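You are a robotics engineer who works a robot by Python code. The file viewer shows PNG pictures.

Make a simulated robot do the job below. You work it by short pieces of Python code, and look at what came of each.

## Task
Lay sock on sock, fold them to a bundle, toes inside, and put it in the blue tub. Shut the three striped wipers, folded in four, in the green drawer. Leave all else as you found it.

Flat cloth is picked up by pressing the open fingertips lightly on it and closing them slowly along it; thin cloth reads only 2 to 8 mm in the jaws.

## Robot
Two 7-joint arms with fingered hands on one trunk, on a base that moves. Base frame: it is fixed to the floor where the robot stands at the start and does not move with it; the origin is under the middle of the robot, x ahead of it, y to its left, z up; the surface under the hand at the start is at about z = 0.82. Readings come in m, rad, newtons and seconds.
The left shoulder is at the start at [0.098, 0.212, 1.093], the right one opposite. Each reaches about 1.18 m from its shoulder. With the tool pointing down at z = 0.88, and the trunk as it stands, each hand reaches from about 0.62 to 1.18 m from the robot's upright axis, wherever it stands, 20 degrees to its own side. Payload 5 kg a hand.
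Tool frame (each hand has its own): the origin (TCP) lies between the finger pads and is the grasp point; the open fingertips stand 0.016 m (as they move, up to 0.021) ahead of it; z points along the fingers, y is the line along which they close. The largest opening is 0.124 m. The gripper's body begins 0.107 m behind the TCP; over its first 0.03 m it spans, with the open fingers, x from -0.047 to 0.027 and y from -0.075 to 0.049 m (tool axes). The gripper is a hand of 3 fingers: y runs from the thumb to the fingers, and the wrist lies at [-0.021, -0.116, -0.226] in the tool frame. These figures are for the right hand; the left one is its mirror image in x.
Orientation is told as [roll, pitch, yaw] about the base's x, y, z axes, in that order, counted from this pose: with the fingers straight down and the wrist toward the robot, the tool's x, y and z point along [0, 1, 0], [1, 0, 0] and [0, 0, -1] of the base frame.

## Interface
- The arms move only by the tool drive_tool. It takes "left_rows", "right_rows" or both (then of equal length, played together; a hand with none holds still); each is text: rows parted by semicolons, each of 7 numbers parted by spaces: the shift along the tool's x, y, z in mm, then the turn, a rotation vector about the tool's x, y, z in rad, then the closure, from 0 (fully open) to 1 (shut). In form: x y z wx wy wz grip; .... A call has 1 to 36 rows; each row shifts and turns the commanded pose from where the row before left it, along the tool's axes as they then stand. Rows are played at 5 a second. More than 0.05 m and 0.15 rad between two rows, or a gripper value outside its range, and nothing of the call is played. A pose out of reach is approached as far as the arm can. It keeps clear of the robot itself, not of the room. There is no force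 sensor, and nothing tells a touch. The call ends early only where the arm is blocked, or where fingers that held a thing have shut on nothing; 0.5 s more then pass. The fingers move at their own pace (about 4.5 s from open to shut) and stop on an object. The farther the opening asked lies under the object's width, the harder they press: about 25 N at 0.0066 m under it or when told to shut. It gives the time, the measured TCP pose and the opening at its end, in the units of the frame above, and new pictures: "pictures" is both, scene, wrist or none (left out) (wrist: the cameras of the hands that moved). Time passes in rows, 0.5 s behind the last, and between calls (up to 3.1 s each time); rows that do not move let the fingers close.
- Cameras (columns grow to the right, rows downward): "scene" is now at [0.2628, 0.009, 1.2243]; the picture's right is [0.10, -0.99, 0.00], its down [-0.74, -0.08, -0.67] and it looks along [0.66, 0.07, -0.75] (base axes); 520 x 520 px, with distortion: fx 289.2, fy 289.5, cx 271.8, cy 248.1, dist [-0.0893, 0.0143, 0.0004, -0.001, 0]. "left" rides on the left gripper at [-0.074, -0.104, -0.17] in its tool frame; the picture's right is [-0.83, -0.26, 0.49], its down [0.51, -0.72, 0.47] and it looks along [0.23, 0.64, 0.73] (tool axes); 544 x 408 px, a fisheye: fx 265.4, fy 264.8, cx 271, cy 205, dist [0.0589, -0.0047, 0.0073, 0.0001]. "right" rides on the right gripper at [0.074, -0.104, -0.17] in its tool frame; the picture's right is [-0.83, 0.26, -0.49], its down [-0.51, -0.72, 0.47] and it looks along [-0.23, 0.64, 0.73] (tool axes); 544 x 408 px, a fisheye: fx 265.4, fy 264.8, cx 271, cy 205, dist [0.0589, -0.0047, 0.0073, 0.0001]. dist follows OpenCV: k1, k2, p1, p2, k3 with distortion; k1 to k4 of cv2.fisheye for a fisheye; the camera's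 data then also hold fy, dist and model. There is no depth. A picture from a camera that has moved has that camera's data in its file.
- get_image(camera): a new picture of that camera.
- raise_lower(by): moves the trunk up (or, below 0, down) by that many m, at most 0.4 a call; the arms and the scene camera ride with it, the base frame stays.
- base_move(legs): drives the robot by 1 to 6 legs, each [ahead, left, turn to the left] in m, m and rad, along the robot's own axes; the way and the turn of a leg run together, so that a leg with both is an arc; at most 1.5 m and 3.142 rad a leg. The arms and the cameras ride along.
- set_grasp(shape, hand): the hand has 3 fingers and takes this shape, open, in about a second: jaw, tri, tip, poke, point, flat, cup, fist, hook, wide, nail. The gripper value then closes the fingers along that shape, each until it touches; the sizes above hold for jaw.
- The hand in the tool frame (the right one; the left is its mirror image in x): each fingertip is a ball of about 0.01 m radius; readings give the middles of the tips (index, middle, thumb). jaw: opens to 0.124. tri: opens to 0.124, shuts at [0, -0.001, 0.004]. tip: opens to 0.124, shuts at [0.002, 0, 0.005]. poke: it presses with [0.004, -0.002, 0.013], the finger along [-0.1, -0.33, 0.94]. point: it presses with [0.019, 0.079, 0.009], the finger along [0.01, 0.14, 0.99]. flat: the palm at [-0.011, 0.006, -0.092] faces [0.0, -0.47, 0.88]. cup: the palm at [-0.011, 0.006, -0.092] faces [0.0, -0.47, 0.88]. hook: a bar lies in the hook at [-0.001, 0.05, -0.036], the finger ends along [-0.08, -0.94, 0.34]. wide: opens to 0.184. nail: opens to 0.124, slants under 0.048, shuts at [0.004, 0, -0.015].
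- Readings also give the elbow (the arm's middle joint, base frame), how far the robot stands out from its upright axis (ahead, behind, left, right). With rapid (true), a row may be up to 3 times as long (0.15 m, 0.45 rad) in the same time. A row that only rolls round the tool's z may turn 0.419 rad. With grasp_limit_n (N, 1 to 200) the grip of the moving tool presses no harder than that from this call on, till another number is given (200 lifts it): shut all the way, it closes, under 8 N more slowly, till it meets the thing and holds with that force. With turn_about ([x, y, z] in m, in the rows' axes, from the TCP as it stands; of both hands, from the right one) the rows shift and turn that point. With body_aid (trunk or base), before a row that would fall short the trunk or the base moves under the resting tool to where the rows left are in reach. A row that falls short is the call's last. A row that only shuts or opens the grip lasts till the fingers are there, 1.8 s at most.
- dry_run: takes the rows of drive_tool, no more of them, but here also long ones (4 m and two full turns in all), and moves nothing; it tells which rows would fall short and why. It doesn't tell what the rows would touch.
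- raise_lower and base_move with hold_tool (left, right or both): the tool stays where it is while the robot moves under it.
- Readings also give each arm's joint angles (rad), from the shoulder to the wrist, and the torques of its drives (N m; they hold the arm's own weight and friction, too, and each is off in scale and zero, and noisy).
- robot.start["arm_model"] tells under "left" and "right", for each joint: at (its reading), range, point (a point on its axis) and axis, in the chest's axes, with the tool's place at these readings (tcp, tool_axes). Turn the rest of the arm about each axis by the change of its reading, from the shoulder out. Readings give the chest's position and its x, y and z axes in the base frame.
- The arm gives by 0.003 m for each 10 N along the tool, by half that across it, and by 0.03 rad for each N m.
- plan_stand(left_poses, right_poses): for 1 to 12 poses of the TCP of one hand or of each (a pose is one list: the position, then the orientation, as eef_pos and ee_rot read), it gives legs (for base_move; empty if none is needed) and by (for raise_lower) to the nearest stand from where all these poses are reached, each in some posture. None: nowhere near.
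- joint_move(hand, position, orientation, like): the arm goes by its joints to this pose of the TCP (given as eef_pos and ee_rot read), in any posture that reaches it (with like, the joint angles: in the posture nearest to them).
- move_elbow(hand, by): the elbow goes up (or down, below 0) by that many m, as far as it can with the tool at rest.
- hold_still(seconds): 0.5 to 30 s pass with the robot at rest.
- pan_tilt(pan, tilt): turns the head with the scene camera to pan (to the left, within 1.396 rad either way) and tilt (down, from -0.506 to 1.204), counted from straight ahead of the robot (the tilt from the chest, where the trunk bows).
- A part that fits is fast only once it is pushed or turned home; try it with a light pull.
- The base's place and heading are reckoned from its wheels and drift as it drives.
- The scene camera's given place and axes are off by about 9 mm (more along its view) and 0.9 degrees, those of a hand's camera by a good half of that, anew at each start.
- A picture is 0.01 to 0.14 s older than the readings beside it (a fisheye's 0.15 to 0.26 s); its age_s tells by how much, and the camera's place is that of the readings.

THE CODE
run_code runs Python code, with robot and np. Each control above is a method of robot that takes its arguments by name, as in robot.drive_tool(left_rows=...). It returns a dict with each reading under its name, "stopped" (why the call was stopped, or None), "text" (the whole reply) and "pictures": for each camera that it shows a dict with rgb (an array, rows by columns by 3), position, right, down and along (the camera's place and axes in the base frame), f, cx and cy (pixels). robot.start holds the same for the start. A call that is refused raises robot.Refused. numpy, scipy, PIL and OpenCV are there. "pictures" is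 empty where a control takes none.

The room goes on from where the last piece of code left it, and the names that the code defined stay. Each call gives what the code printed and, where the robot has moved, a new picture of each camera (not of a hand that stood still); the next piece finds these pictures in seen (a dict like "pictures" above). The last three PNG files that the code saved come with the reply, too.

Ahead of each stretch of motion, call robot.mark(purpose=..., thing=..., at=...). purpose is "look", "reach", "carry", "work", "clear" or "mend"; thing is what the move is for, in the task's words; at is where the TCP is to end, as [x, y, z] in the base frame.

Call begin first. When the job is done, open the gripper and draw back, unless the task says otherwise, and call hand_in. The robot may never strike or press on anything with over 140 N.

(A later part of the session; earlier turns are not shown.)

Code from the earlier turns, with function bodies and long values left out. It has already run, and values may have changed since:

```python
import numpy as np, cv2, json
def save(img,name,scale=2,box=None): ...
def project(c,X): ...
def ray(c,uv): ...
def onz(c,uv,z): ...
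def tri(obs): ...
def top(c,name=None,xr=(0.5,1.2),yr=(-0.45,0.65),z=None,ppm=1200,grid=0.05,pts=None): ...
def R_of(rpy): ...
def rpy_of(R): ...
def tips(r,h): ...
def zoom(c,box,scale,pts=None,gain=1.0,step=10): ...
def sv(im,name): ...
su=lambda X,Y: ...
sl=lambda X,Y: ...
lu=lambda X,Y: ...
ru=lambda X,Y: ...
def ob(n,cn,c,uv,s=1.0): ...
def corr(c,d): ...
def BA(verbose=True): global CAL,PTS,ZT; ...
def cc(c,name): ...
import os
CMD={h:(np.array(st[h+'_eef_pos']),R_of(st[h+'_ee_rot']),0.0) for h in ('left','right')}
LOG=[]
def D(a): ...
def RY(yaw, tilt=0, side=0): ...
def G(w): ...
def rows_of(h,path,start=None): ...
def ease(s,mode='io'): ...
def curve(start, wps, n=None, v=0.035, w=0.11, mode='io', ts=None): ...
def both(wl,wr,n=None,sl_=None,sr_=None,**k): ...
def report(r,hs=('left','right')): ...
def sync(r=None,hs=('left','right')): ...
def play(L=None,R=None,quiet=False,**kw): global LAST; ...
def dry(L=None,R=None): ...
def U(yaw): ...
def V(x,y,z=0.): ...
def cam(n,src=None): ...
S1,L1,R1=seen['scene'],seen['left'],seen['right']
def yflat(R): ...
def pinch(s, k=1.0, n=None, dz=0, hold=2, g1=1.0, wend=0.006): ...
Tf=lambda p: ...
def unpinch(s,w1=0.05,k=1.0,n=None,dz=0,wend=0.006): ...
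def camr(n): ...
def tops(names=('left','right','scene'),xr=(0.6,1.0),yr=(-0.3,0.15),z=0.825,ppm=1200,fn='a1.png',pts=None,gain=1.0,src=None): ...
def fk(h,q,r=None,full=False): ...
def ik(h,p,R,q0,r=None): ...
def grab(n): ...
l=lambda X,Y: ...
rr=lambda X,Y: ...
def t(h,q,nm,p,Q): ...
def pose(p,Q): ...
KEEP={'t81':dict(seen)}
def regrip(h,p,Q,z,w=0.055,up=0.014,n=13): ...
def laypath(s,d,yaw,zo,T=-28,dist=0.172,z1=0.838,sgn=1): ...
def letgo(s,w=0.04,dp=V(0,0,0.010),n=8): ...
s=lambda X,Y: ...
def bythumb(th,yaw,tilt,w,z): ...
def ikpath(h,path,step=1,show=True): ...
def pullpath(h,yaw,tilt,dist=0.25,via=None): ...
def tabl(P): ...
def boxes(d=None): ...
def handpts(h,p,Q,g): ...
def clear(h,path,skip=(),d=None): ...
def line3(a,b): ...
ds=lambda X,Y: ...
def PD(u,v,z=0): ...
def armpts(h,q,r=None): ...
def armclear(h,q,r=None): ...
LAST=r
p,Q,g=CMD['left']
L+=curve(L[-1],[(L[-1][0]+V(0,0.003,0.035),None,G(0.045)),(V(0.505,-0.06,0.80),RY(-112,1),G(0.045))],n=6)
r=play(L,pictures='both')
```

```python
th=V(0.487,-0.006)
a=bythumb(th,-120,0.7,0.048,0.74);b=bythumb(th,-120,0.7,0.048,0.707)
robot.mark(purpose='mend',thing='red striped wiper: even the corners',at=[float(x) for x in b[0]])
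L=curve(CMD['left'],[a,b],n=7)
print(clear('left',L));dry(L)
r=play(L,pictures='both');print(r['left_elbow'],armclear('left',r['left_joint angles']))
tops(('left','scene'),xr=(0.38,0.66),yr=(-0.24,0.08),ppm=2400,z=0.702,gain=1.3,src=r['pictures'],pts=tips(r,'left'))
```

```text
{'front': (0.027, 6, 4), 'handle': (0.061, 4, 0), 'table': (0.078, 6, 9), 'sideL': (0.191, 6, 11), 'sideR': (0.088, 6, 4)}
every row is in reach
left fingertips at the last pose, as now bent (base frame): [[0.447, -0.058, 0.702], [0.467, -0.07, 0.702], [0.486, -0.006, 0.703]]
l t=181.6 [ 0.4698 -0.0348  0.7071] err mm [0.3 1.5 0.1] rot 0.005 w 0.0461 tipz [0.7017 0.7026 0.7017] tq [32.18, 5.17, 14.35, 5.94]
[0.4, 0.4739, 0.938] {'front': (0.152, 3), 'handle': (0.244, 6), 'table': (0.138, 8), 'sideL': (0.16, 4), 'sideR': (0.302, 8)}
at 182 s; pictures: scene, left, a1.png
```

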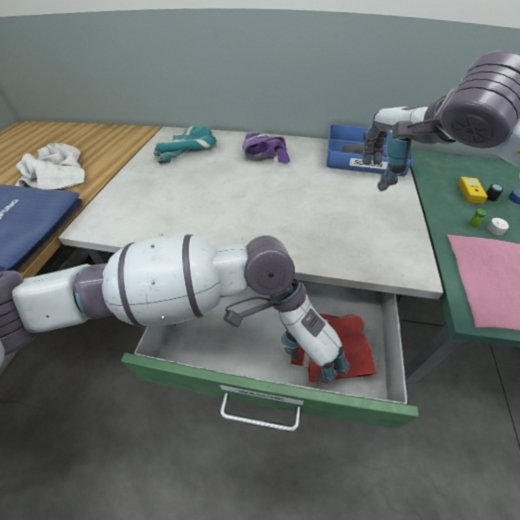

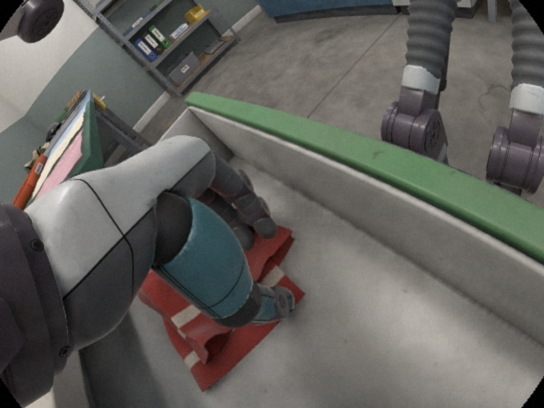

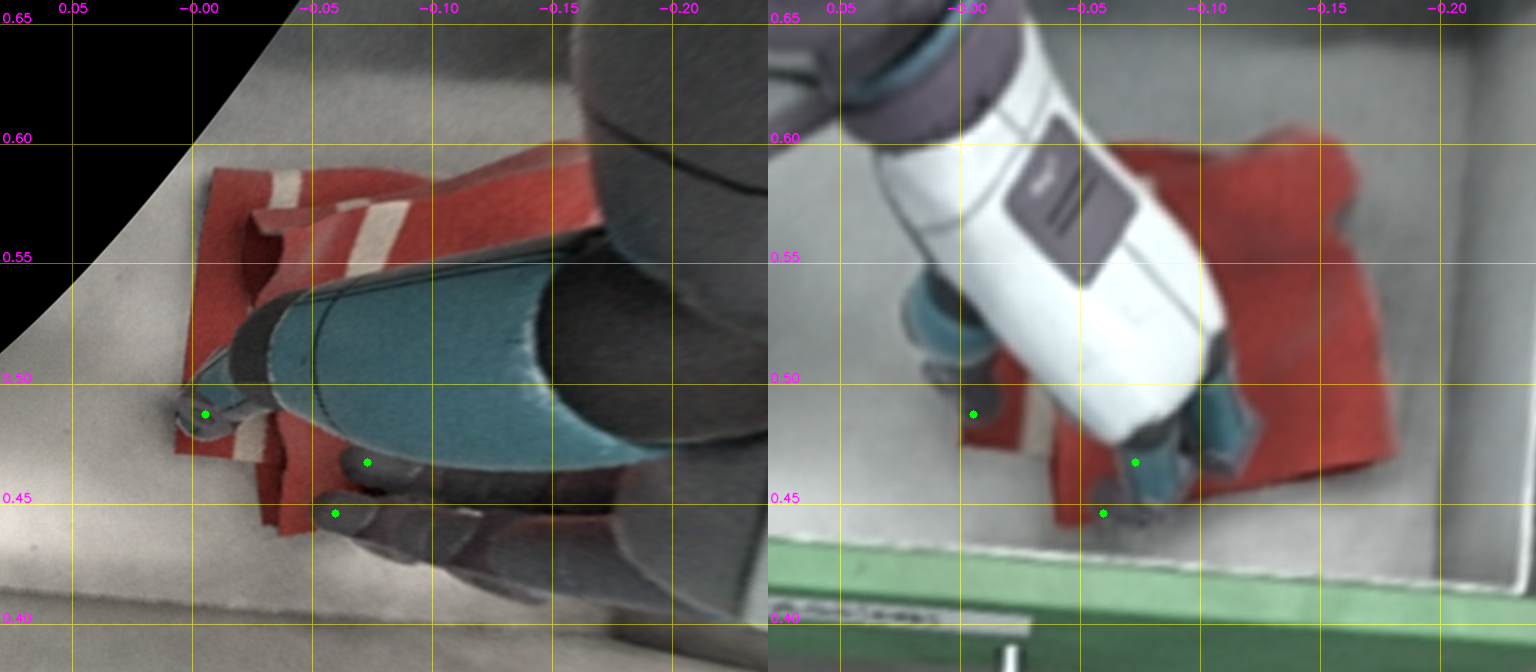

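```python
z=0.701
r=play(curve(CMD['left'],[bythumb(th,-120,0.7,0.048,z)],n=2))
e=r['left_eef_pos'][2]-z
if e<0.0015:
    z-=0.005;r=play(curve(CMD['left'],[bythumb(th,-120,0.7,0.048,z)],n=2));e=r['left_eef_pos'][2]-z
assert e>0.0012
ZF=r['left_eef_pos'][2];print('floor contact z',ZF)
z=ZF-0.004
L=[bythumb(th,-120+10*i/7,0.7+0.8*i/7,0.048-0.024*i/7,z) for i in range(0,8)]
r=play(L,pictures='both');print(r['left_elbow'])
tops(('left','scene'),xr=(0.38,0.66),yr=(-0.24,0.08),ppm=2400,z=0.70,gain=1.3,src=r['pictures'],pts=tips(r,'left'))
```

```text
l t=182.3 [ 0.4697 -0.0352  0.7044] err mm [0.2 1.1 3.4] rot 0.003 w 0.0467 tipz [0.6992 0.7009 0.6988] tq [29.87, 8.93, 11.22, 5.28]
floor contact z 0.7044
l t=184.3 [ 0.4783 -0.0275  0.7041] err mm [-0.8  0.1  3.7] rot 0.008 w 0.0229 tipz [0.6998 0.701  0.7002] tq [29.67, 12.47, 10.48, 4.22]
[0.3819, 0.493, 0.9378]
at 184 s; pictures: scene, left, a1.png
```

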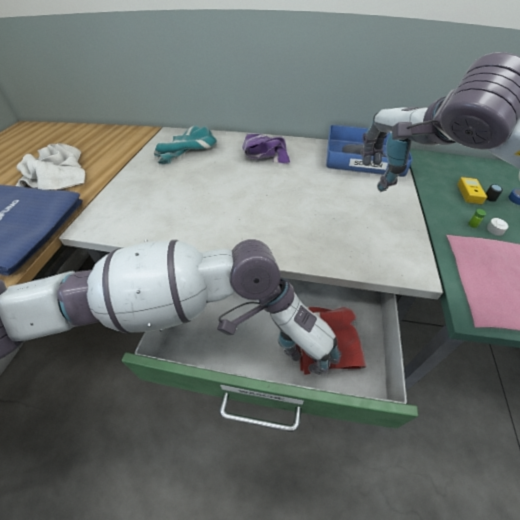

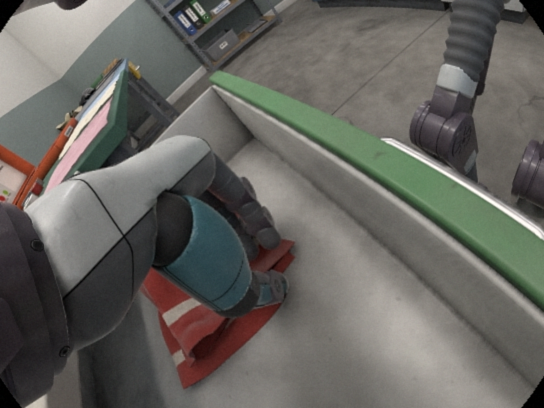

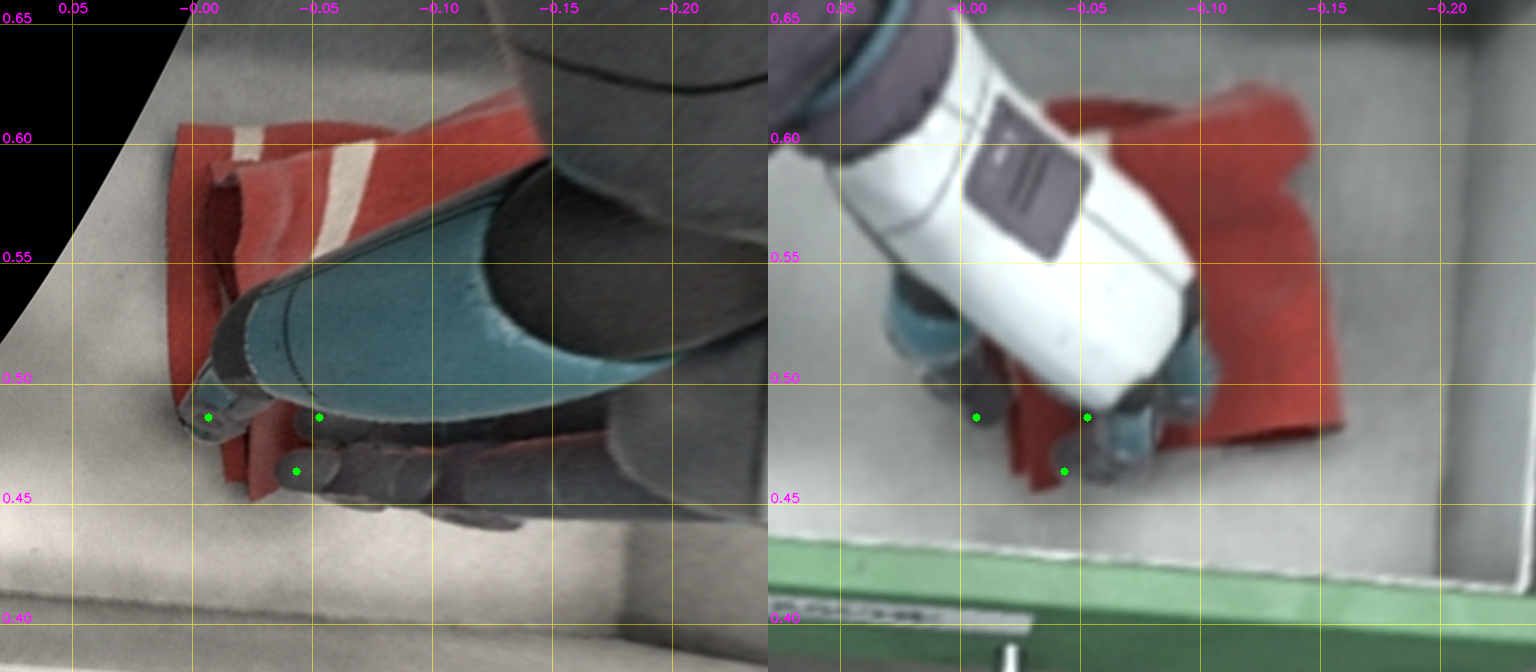

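```python
p,Q,g=CMD['left']
L=curve(CMD['left'],[(p+V(0,0,0.025),None,None),(p+V(0.02,0.03,0.085),RY(-100,1),G(0.04))],n=6)
r=play(L,pictures='both');print(r['left_elbow'])
tops(('left','scene'),xr=(0.38,0.66),yr=(-0.24,0.08),ppm=2400,z=0.70,gain=1.3,src=r['pictures'])
sv(zoom(camr('left'),(200,190,420,400),5,gain=1.4),'a2.png')
```

```text
l t=185.9 [0.4989 0.0039 0.7853] err mm [-0.2  1.5 -0.1] rot 0.004 w 0.0357 tipz [0.78   0.7813 0.7802] tq [33.64, 9.51, 15.42, 5.48]
[0.3778, 0.5289, 0.9801]
at 186 s; pictures: scene, left, a1.png, a2.png
```

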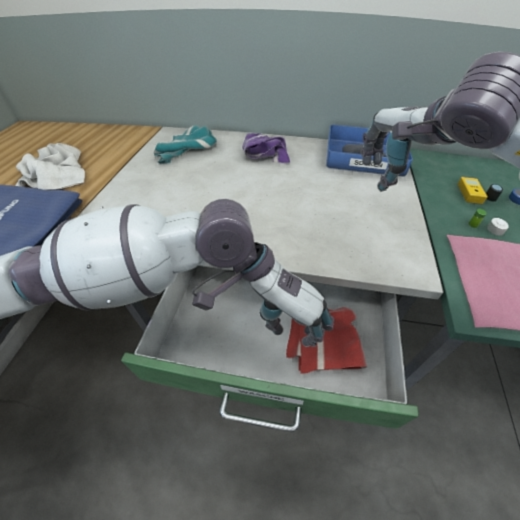

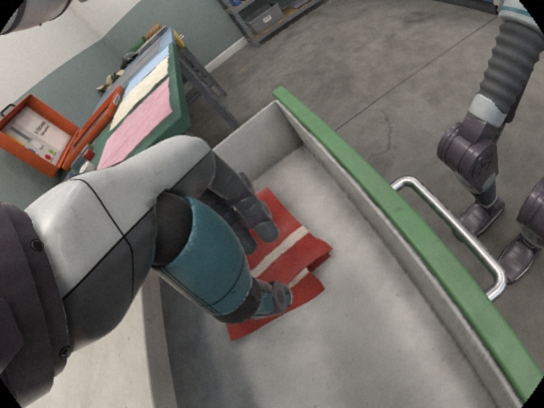

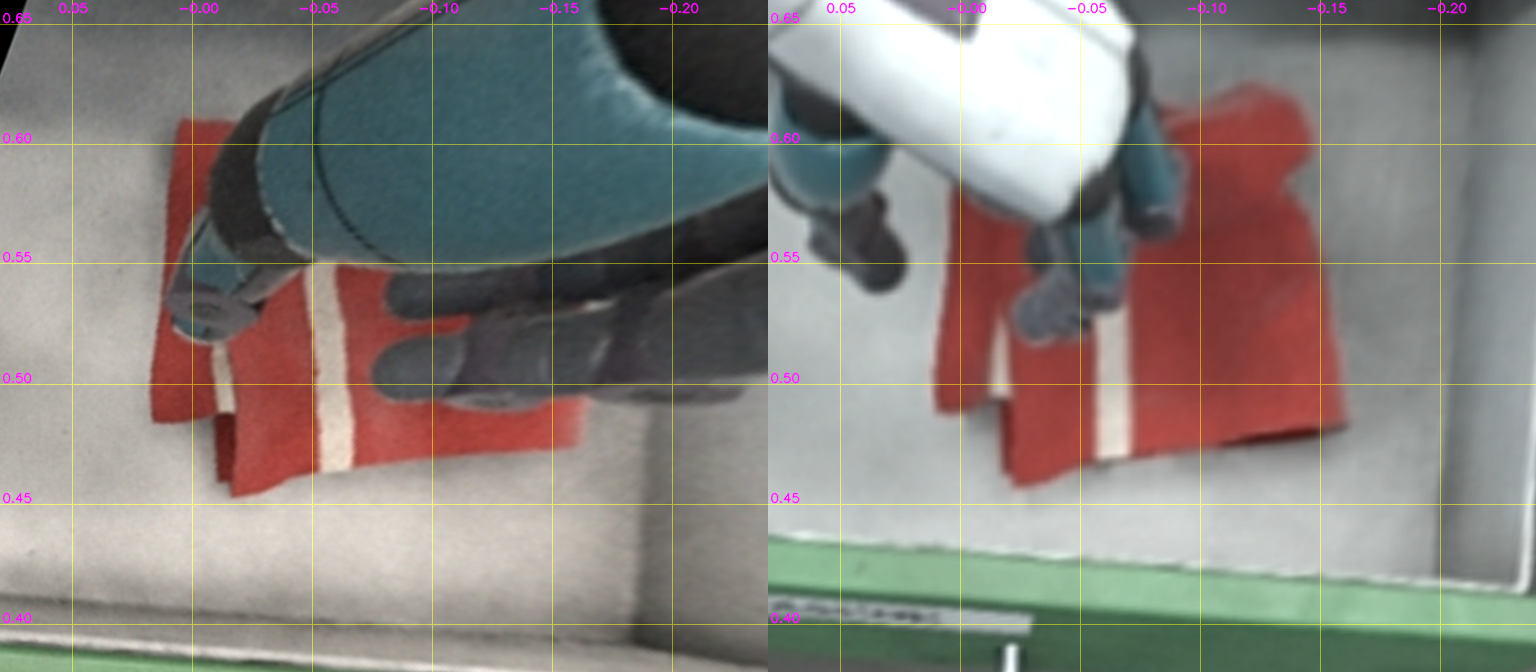

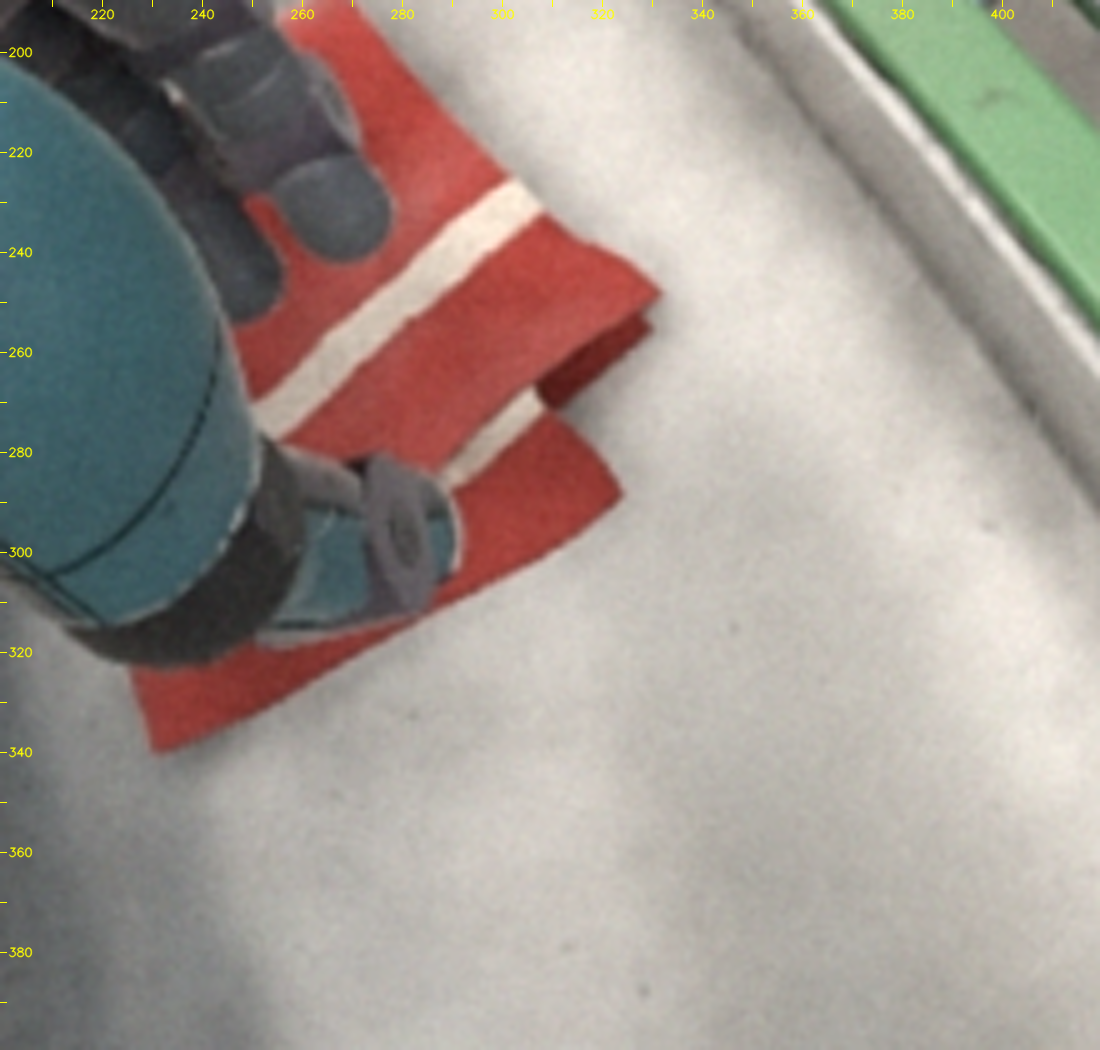

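```python
def two(h,T_,F_,z,side,tilt,off):
    # pose with the thumb at T_ and one finger (tool x = off) at F_
    v=F_-T_;Ln=np.linalg.norm(v);d=np.sqrt(Ln**2-off**2)
    yaw=np.degrees(np.arctan2(v[1],v[0])-np.arcsin(off/Ln))
    return (T_+U(yaw)*d/2+V(0,0,z),RY(yaw,tilt,side),G(d-0.021))
T_=V(0.501,0.009);M0=V(0.470,-0.057);M1=V(0.481,-0.031)
a=two('left',T_,M0,0.74,-9,2.5,0.016);b=two('left',T_,M0,0.7025,-9,2.5,0.016)
L=curve(CMD['left'],[a,b],n=8)
L2=[two('left',T_,M0+(M1-M0)*i/8,0.7025,-9,2.5+1.5*i/8,0.016) for i in range(1,9)]
print(clear('left',L+L2));dry(L+L2)
r=play(L,pictures='both');print(r['left_elbow'],armclear('left',r['left_joint angles']))
tops(('left','scene'),xr=(0.38,0.66),yr=(-0.24,0.08),ppm=2400,z=0.70,gain=1.3,src=r['pictures'],pts=tips(r,'left'))
```

```text
{'front': (0.036, 7, 4), 'handle': (0.059, 6, 0), 'table': (0.025, 15, 9), 'sideL': (0.172, 15, 11), 'sideR': (0.105, 6, 4)}
every row is in reach
left fingertips at the last pose, as now bent (base frame): [[0.458, -0.017, 0.7], [0.474, -0.035, 0.697], [0.507, 0.017, 0.696]]
l t=188.0 [ 0.4794 -0.0178  0.7057] err mm [0.2 1.3 3.2] rot 0.006 w 0.0499 tipz [0.7035 0.7004 0.6999] tq [32.3, 7.09, 10.79, 5.32]
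[0.4219, 0.4501, 0.942] {'front': (0.16, 3), 'handle': (0.26, 5), 'table': (0.104, 8), 'sideL': (0.159, 4), 'sideR': (0.29, 8)}
at 188 s; pictures: scene, left, a1.png
```

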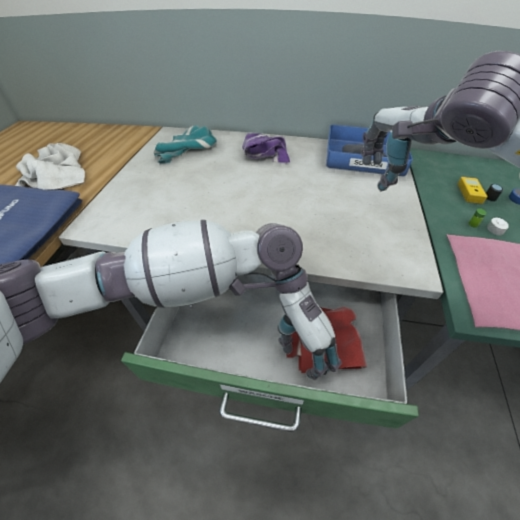

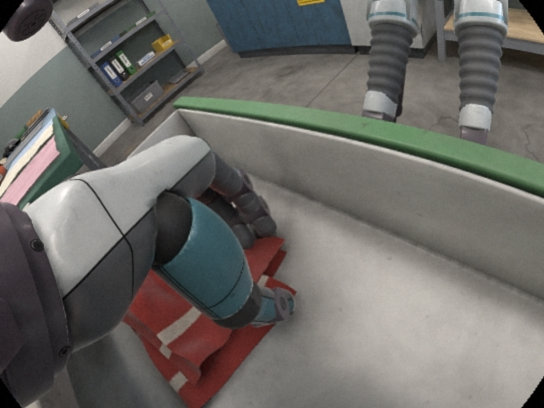

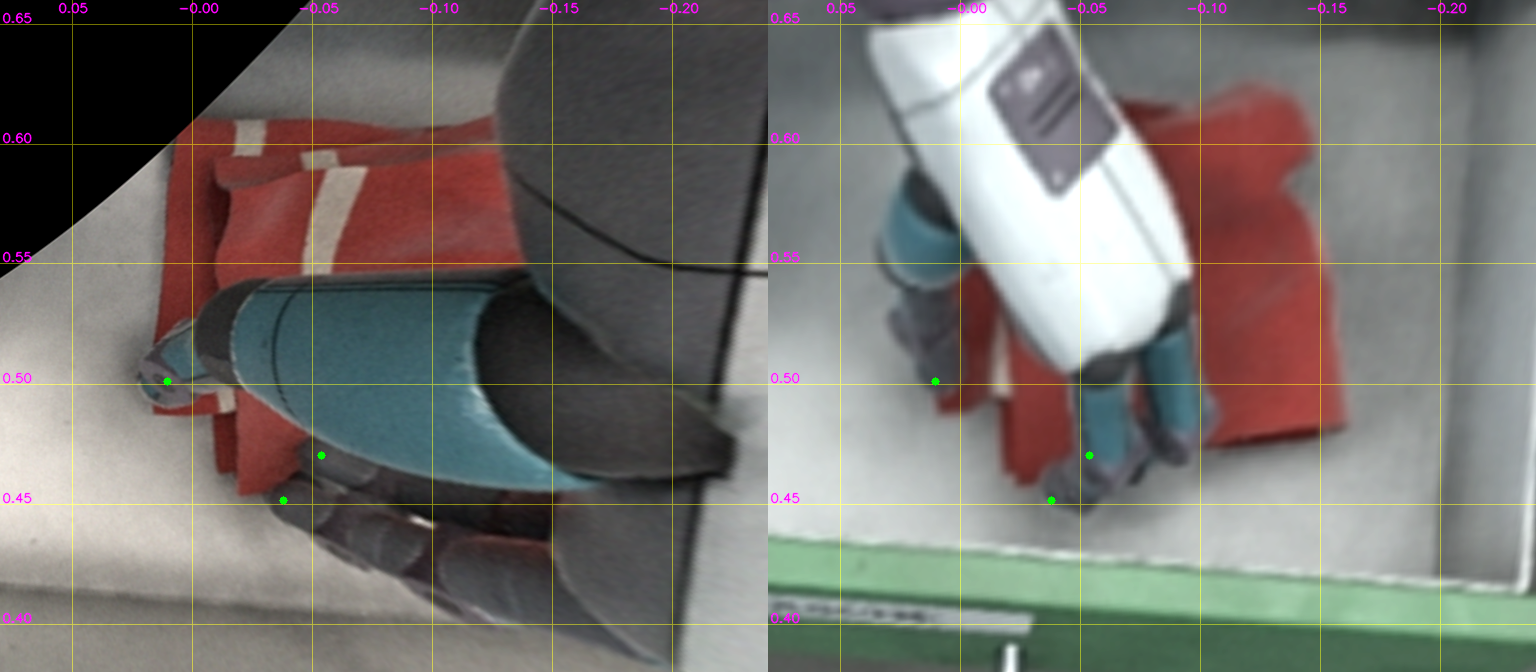

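```python
M1=V(0.479,-0.031)
L2=[two('left',T_,M0+(M1-M0)*i/8,0.7025,-9+2*i/8,2.5+1.0*i/8,0.016) for i in range(1,9)]
print(clear('left',L2),rpy_of(L2[-1][1]))
r=play(L2)
p,Q,g=CMD['left']
robot.mark(purpose='clear',thing='red striped wiper',at=[0.51,0.04,0.82])
L=curve(CMD['left'],[(p+V(-0.002,0,0.025),None,None),(V(0.50,0.05,0.82),RY(-100,1),G(0.04))],n=7)
r=play(L,pictures='both');print(r['left_elbow'])
tops(('left','scene'),xr=(0.38,0.66),yr=(-0.24,0.08),ppm=2400,z=0.70,gain=1.3,src=r['pictures'])
```

```text
{'front': (0.035, 7, 4), 'handle': (0.06, 3, 3), 'table': (0.03, 7, 9), 'sideL': (0.17, 7, 11), 'sideR': (0.108, 0, 4)} [-0.1222 -0.0611 -2.4317]
l t=190.0 [ 0.4848 -0.0046  0.7047] err mm [0.  0.3 2.2] rot 0.007 w 0.02 tipz [0.7032 0.7002 0.7008] tq [34.29, 5.84, 12.16, 5.37]
l t=191.9 [0.4998 0.0516 0.8209] err mm [-0.2  1.6  0.9] rot 0.001 w 0.0394 tipz [0.8165 0.8167 0.8175] tq [31.19, 10.51, 14.88, 5.26]
[0.3551, 0.5659, 1.011]
at 192 s; pictures: scene, left, a1.png
```

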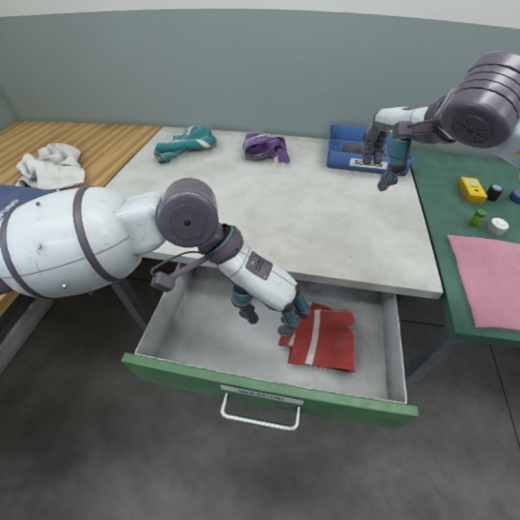

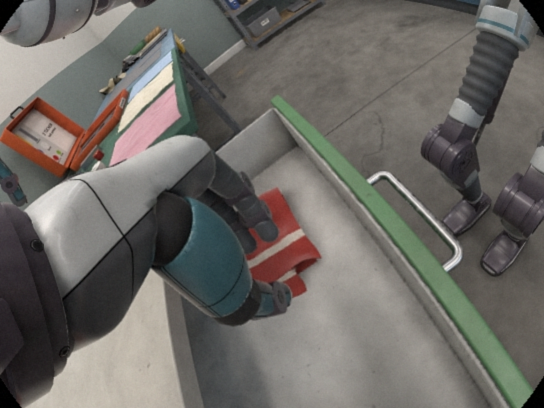

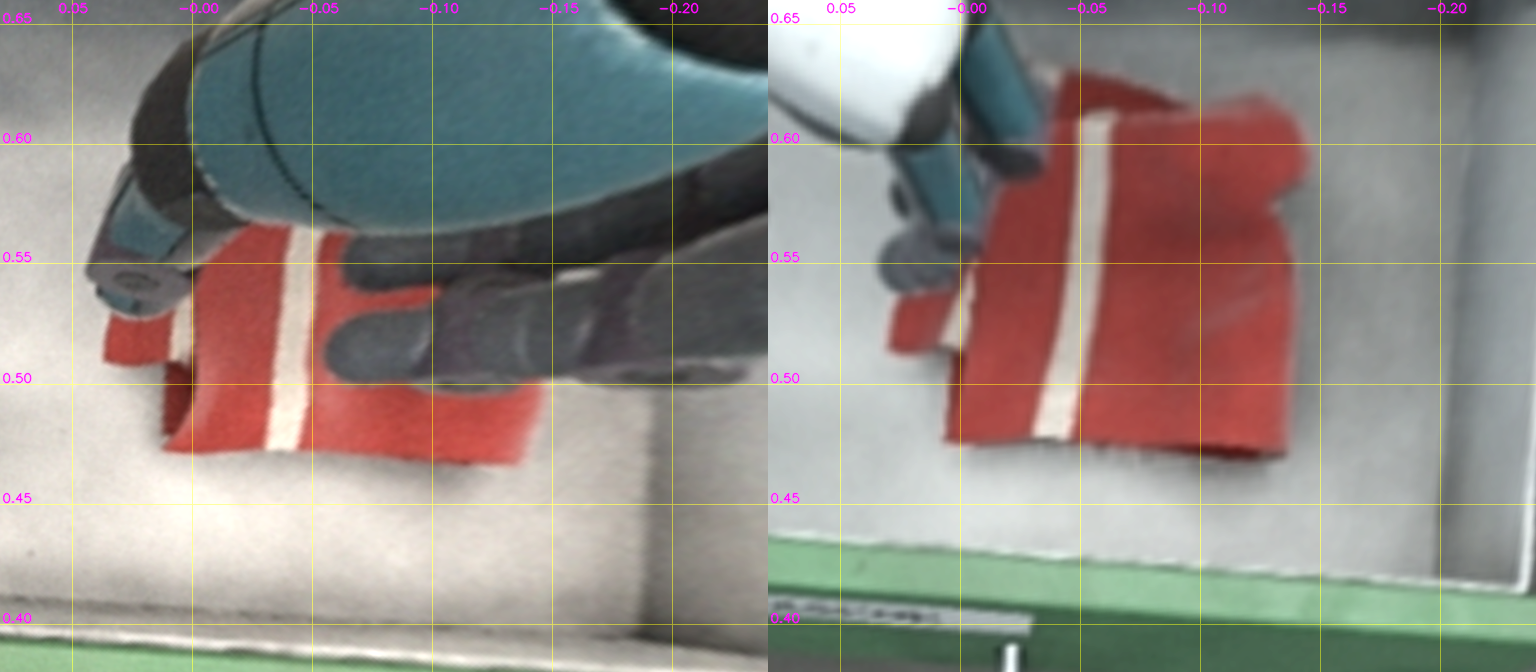

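```python
def around(c,X,half=50,scale=6,gain=1.3,pts=None):
    u,v=project(c,X)[0];H,W=c['rgb'].shape[:2]
    x0=int(np.clip(u-half,0,W-2*half));y0=int(np.clip(v-half,0,H-2*half))
    return zoom(c,(x0,y0,x0+2*half,y0+2*half),scale,gain=gain,pts=pts)
X=V(1.11,0.11,0.84)
V1=cc(KEEP['t116']['right'],'right');V2=cc(KEEP['t116']['left'],'left');V3=cc(L1,'left');V4=grab('right');V5=cam('scene');V6=cc(KEEP['t81']['left'],'left')
sv(np.vstack([np.hstack([around(V1,X,65,4),around(V2,X,65,4),around(V3,X,65,4)]),np.hstack([around(V4,X,43,6)[:516,:516],around(V5,X,43,6)[:516,:516],np.zeros((516,528,3),np.uint8)])]),'a1.png')
```

```text
at 192 s; pictures: a1.png
```

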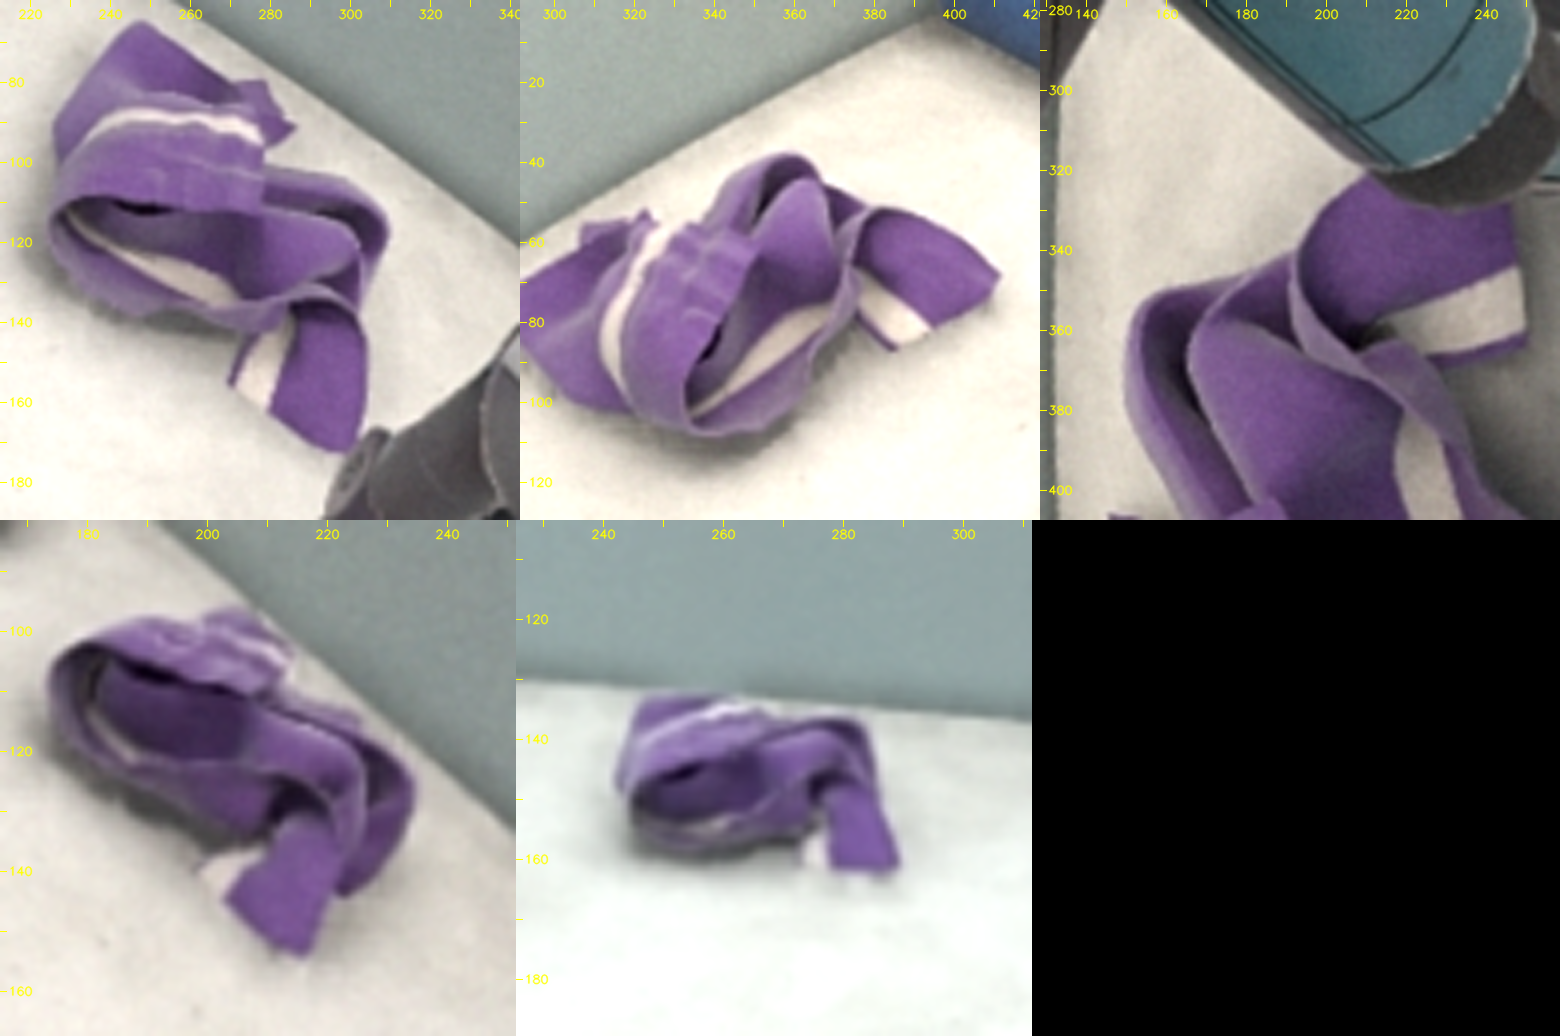

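```python
def pk(c,X,half,scale,ox,oy):
    u,v=project(c,X)[0];H,W=c['rgb'].shape[:2]
    x0=int(np.clip(u-half,0,W-2*half));y0=int(np.clip(v-half,0,H-2*half))
    return lambda a,b:(c,(x0+(a-ox)/scale-.5,y0+(b-oy)/scale-.5))
p1=pk(V1,X,65,4,0,0);p2=pk(V2,X,65,4,520,0);p3=pk(V3,X,65,4,1040,0);p4=pk(V4,X,43,6,0,520);p5=pk(V5,X,43,6,516,520)
for n,o in dict(A=[p1(350,452),p2(1001,276),p4(308,957),p5(901,871)],Afold=[p1(228,384),p2(895,351),p3(1528,347),p4(195,875)],
    Astripe=[p1(270,413),p2(934,329),p3(1521,267),p4(226,902),p5(830,869)],
    Atop=[p1(325,287),p2(872,207),p3(1295,255),p5(826,772)],
    B=[p1(263,211),p2(756,236),p4(250,697)],Bstripe=[p1(263,135),p2(655,228),p4(291,668)],
    Bloop=[p1(52,215),p2(692,425),p4(50,668),p5(632,802)]).items(): print(n,*tri(o))
a=top(V1,'tmp.png',z=0.86,xr=(1.0,1.22),yr=(0.0,0.24),ppm=3000,grid=0.02);b=top(V2,'tmp.png',z=0.86,xr=(1.0,1.22),yr=(0.0,0.24),ppm=3000,grid=0.02);os.remove('tmp.png');sv(np.hstack([a,b]),'a2.png')
```

```text
A [1.0619 0.044  0.8216] [0.0023, 0.0043, 0.0054, 0.0036]
Afold [1.0608 0.0987 0.8193] [0.0035, 0.004, 0.0037, 0.004]
Astripe [1.057  0.0805 0.821 ] [0.0034, 0.004, 0.004, 0.0044, 0.0016]
Atop [1.0812 0.0834 0.866 ] [0.0106, 0.0014, 0.0109, 0.0033]
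B [1.0962 0.1261 0.8731] [0.0019, 0.0029, 0.001]
Bstripe [1.1465 0.1401 0.864 ] [0.0036, 0.0057, 0.0035]
Bloop [1.0628 0.1876 0.8485] [0.0038, 0.0052, 0.001, 0.0035]
at 192 s; pictures: a2.png
```

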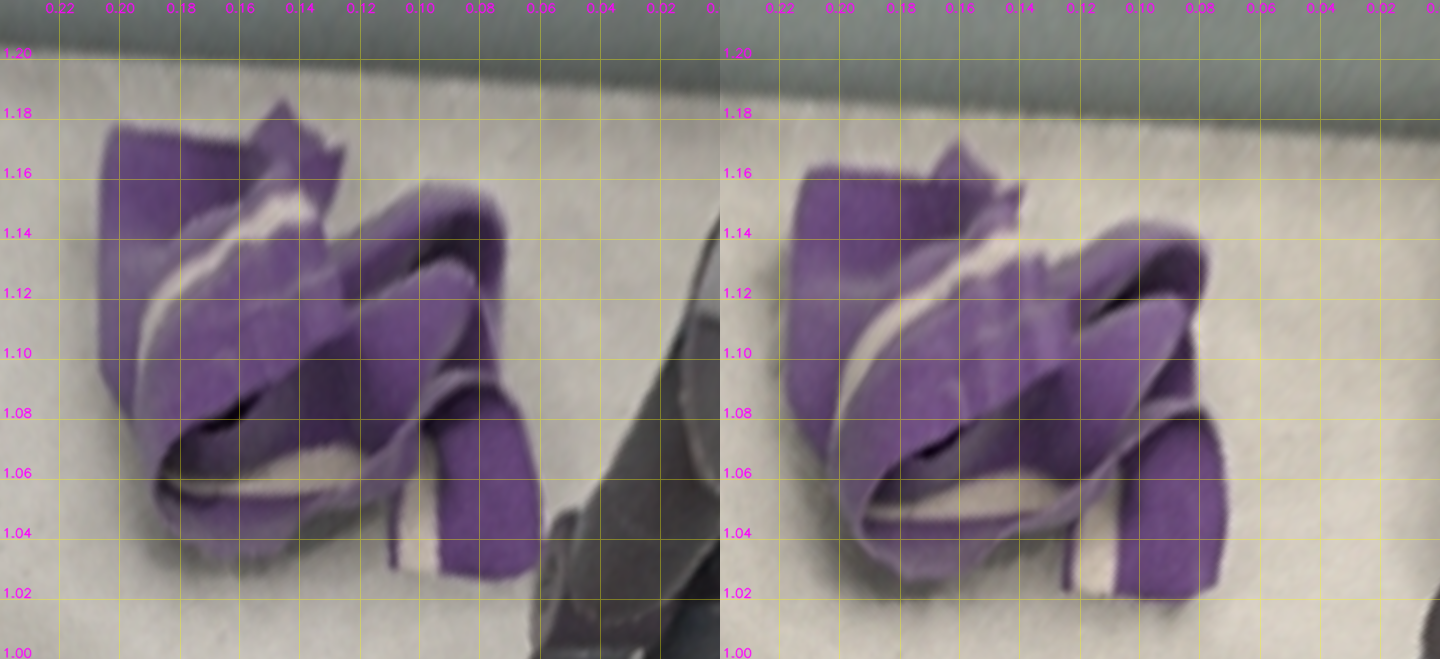

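```python
for yaw in (-15,0,10,20):
    R=curve(CMD['right'],[(V(1.03,0.04,0.90),RY(yaw,4),G(0.034)),(V(1.072,0.056,0.834),RY(yaw,1.2),None)],n=12)
    r=robot.dry_run(right_rows=rows_of('right',R));print(yaw,r['text'].split('\n')[0]);print(ikpath('right',R,4,False)[-1], ik('right',R[-1][0],R[-1][1],LAST['right_joint angles']))
L=curve(CMD['left'],[(V(0.53,0.12,0.90),RY(-85,0),None),(V(0.72,0.33,0.96),RY(-40,10),G(0.06))],n=14)
dry(L);print(clear('left',L));ikpath('left',L,2)
```

```text
-15 every row is in reach
[ 1.8932  0.1037 -1.254   0.9138 -2.5432  1.2911 -2.0644] (array([ 1.9199, -0.1674, -1.253 ,  0.3064, -2.4597,  1.0179, -2.2584]), np.float64(1.694117060662163e-05), 3.900498233575369e-05)
0 every row is in reach
[ 1.8817  0.1639 -1.2399  0.9639 -2.4322  1.1532 -2.3162] (array([ 1.8894, -0.0682, -1.2143,  0.4563, -2.3664,  0.9552, -2.5235]), np.float64(8.313896598479251e-06), 1.8355899881537084e-05)
10 every row is in reach
[ 1.8766  0.1896 -1.2249  0.9651 -2.3289  1.0696 -2.5191] (array([ 1.8811, -0.0485, -1.1682,  0.4566, -2.2682,  0.9043, -2.7682]), np.float64(8.879162054473438e-06), 1.9923860093693172e-05)
20 every row is in reach
[ 1.8718  0.2017 -1.2006  0.9409 -2.2031  1.0054 -2.7558] (array([ 1.9956, -0.0322, -1.6975,  0.4095, -1.5926,  0.7501, -3.002 ]), np.float64(0.0007466355944184137), 0.002259268247774066)
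every row is in reach
left fingertips at the last pose, as now bent (base frame): [[0.737, 0.304, 0.961], [0.754, 0.323, 0.962], [0.698, 0.349, 0.953]]
{'front': (0.084, 0, 0), 'handle': (0.139, 0, 0), 'table': (0.099, 1, 1), 'sideL': (0.15, 6, 2), 'sideR': (0.211, 0, 3)}
  min [ 1.52  0.93 -1.2   1.97  1.57 -1.12 -0.56] max [ 1.59  1.3  -1.    2.25  1.63 -0.87 -0.15] err 0.0
at 192 s; pictures: scene
```

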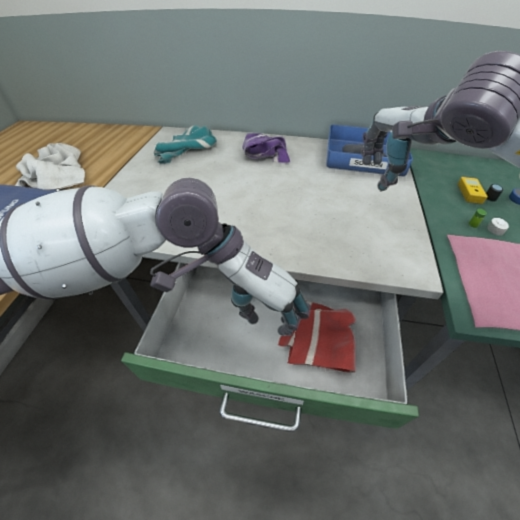

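```python
robot.mark(purpose='reach',thing='purple striped wiper, its free corner',at=[1.08,0.06,0.834])
L,R=both([(V(0.53,0.12,0.90),RY(-85,0),None),(V(0.74,0.33,0.97),RY(-45,10),G(0.06))],[(V(1.0,0.02,0.915),RY(-10,5),G(0.034)),(V(1.065,0.05,0.875),RY(-15,1.2),G(0.032))],n=13)
r=play(L,R,pictures='both')
tops(('right','left'),xr=(1.0,1.2),yr=(-0.02,0.22),ppm=3000,z=0.822,src=r['pictures'],pts=tips(r,'right'))
sv(zoom(camr('right'),(130,160,370,400),4,gain=1.2),'a2.png')
```

```text
l t=195.6 [0.7407 0.3304 0.9704] err mm [0.7 0.4 0.4] rot 0.004 w 0.0592 tipz [0.9725 0.9724 0.9605] tq [31.7, 19.58, 18.16, 1.85]
r t=195.6 [1.0642 0.0524 0.8765] err mm [-0.8  2.4  1.5] rot 0.000 w 0.0316 tipz [0.8724 0.8722 0.8736] tq [51.98, -2.23, 6.9, 8.93]
at 196 s; pictures: scene, right, left, a1.png, a2.png
```

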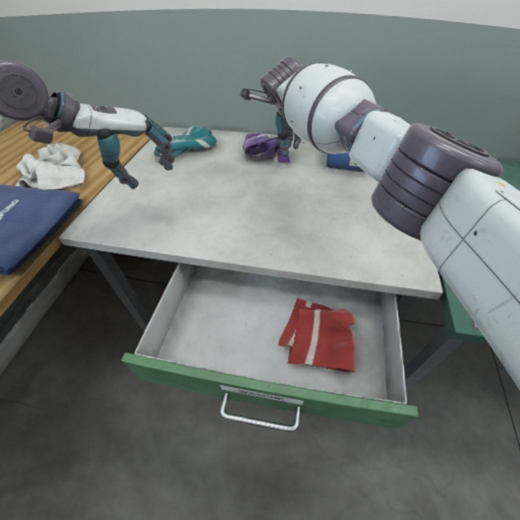

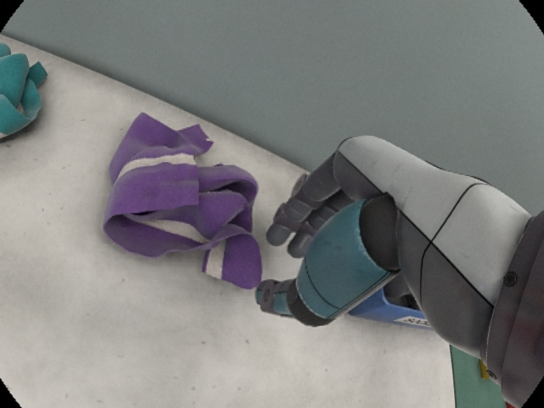

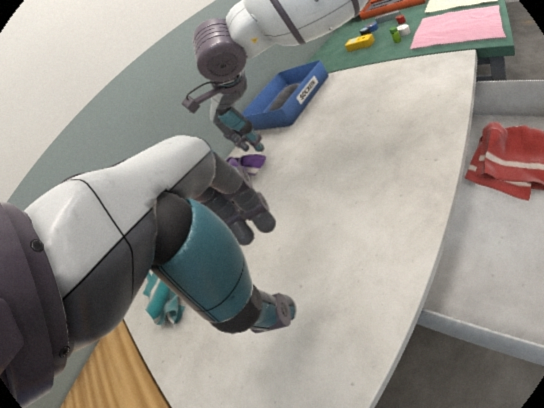

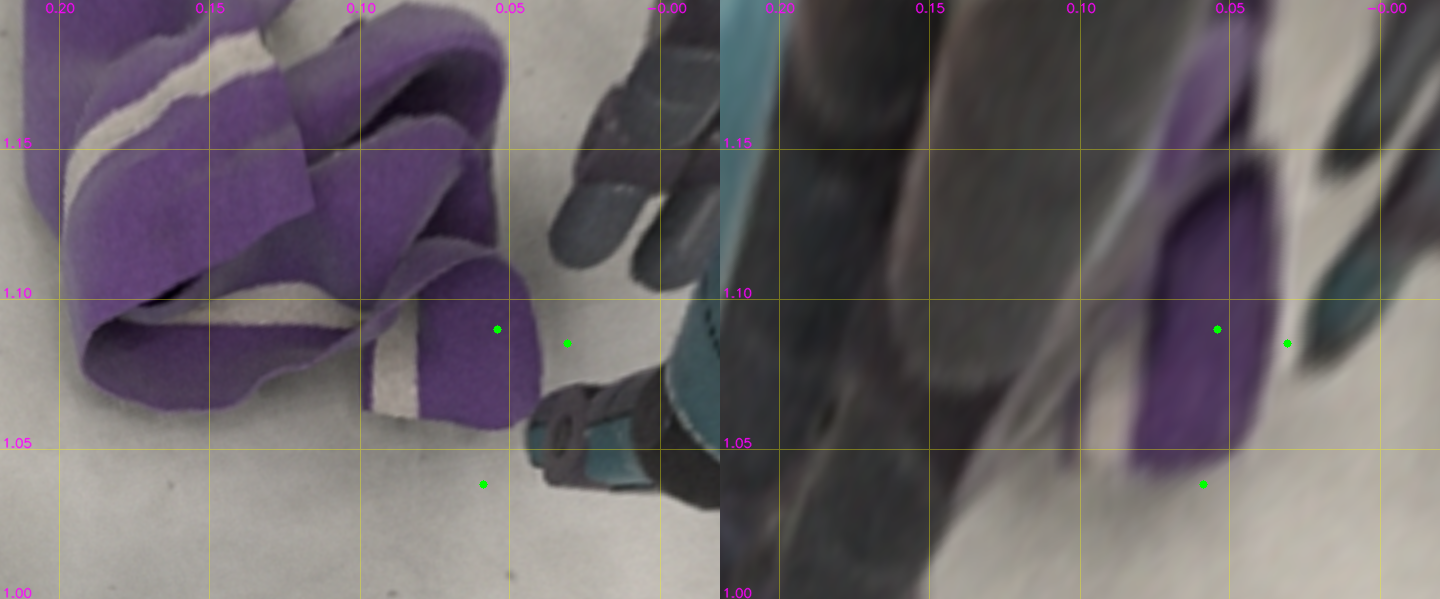

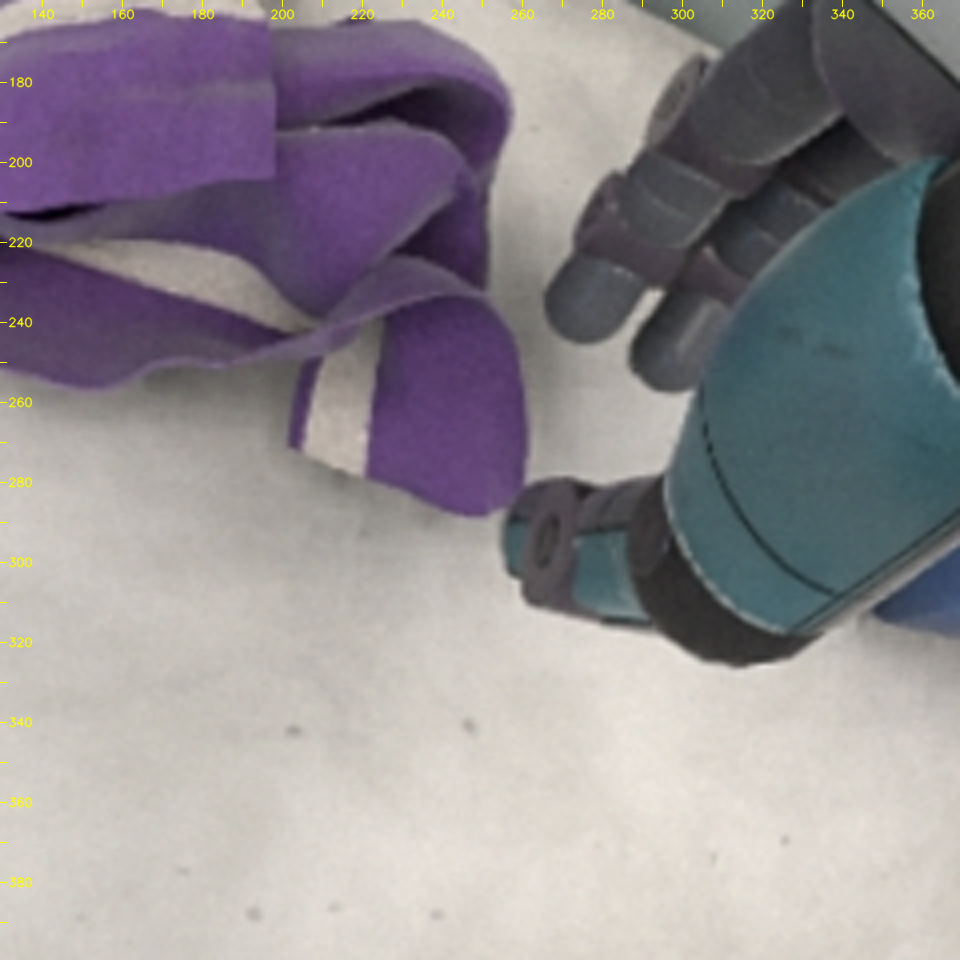

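```python
pa=V(1.076,0.058);Qa=RY(-15,1.3)
R=curve(CMD['right'],[(V(1.068,0.055,0.85),Qa,None),(pa+V(0,0,0.834),Qa,None)],n=5)
r=play(R=R);e=r['right_eef_pos'][2]-0.834
dz=float(np.clip(e-0.007,-0.004,0.003))
s0_=(CMD['right'][0]+V(0,0,dz),Qa,CMD['right'][2])
R=[s0_]+pinch(s0_,-0.3,n=7,hold=2)
r=play(R=R,pictures='both');print(r['right_fingertips'])
sv(zoom(camr('right'),(130,160,370,400),4,gain=1.2),'a2.png')
```

```text
r t=197.7 [1.0736 0.0595 0.8378] err mm [-2.4  1.5  3.8] rot 0.008 w 0.0322 tipz [0.8337 0.8334 0.8347] tq [47.49, -2.04, 2.53, 4.54]
r t=201.8 [1.0736 0.0603 0.8366] err mm [1.4 1.3 5.8] rot 0.010 w 0.002 tipz [0.8327 0.8351 0.8353] tq [43.17, -3.92, 3.54, 6.93]
[[0.0092, 0.0092, 0.0042], [-0.0167, 0.0036, 0.0015], [-0.0002, -0.0039, 0.0012]]
at 202 s; pictures: scene, right, a2.png
```

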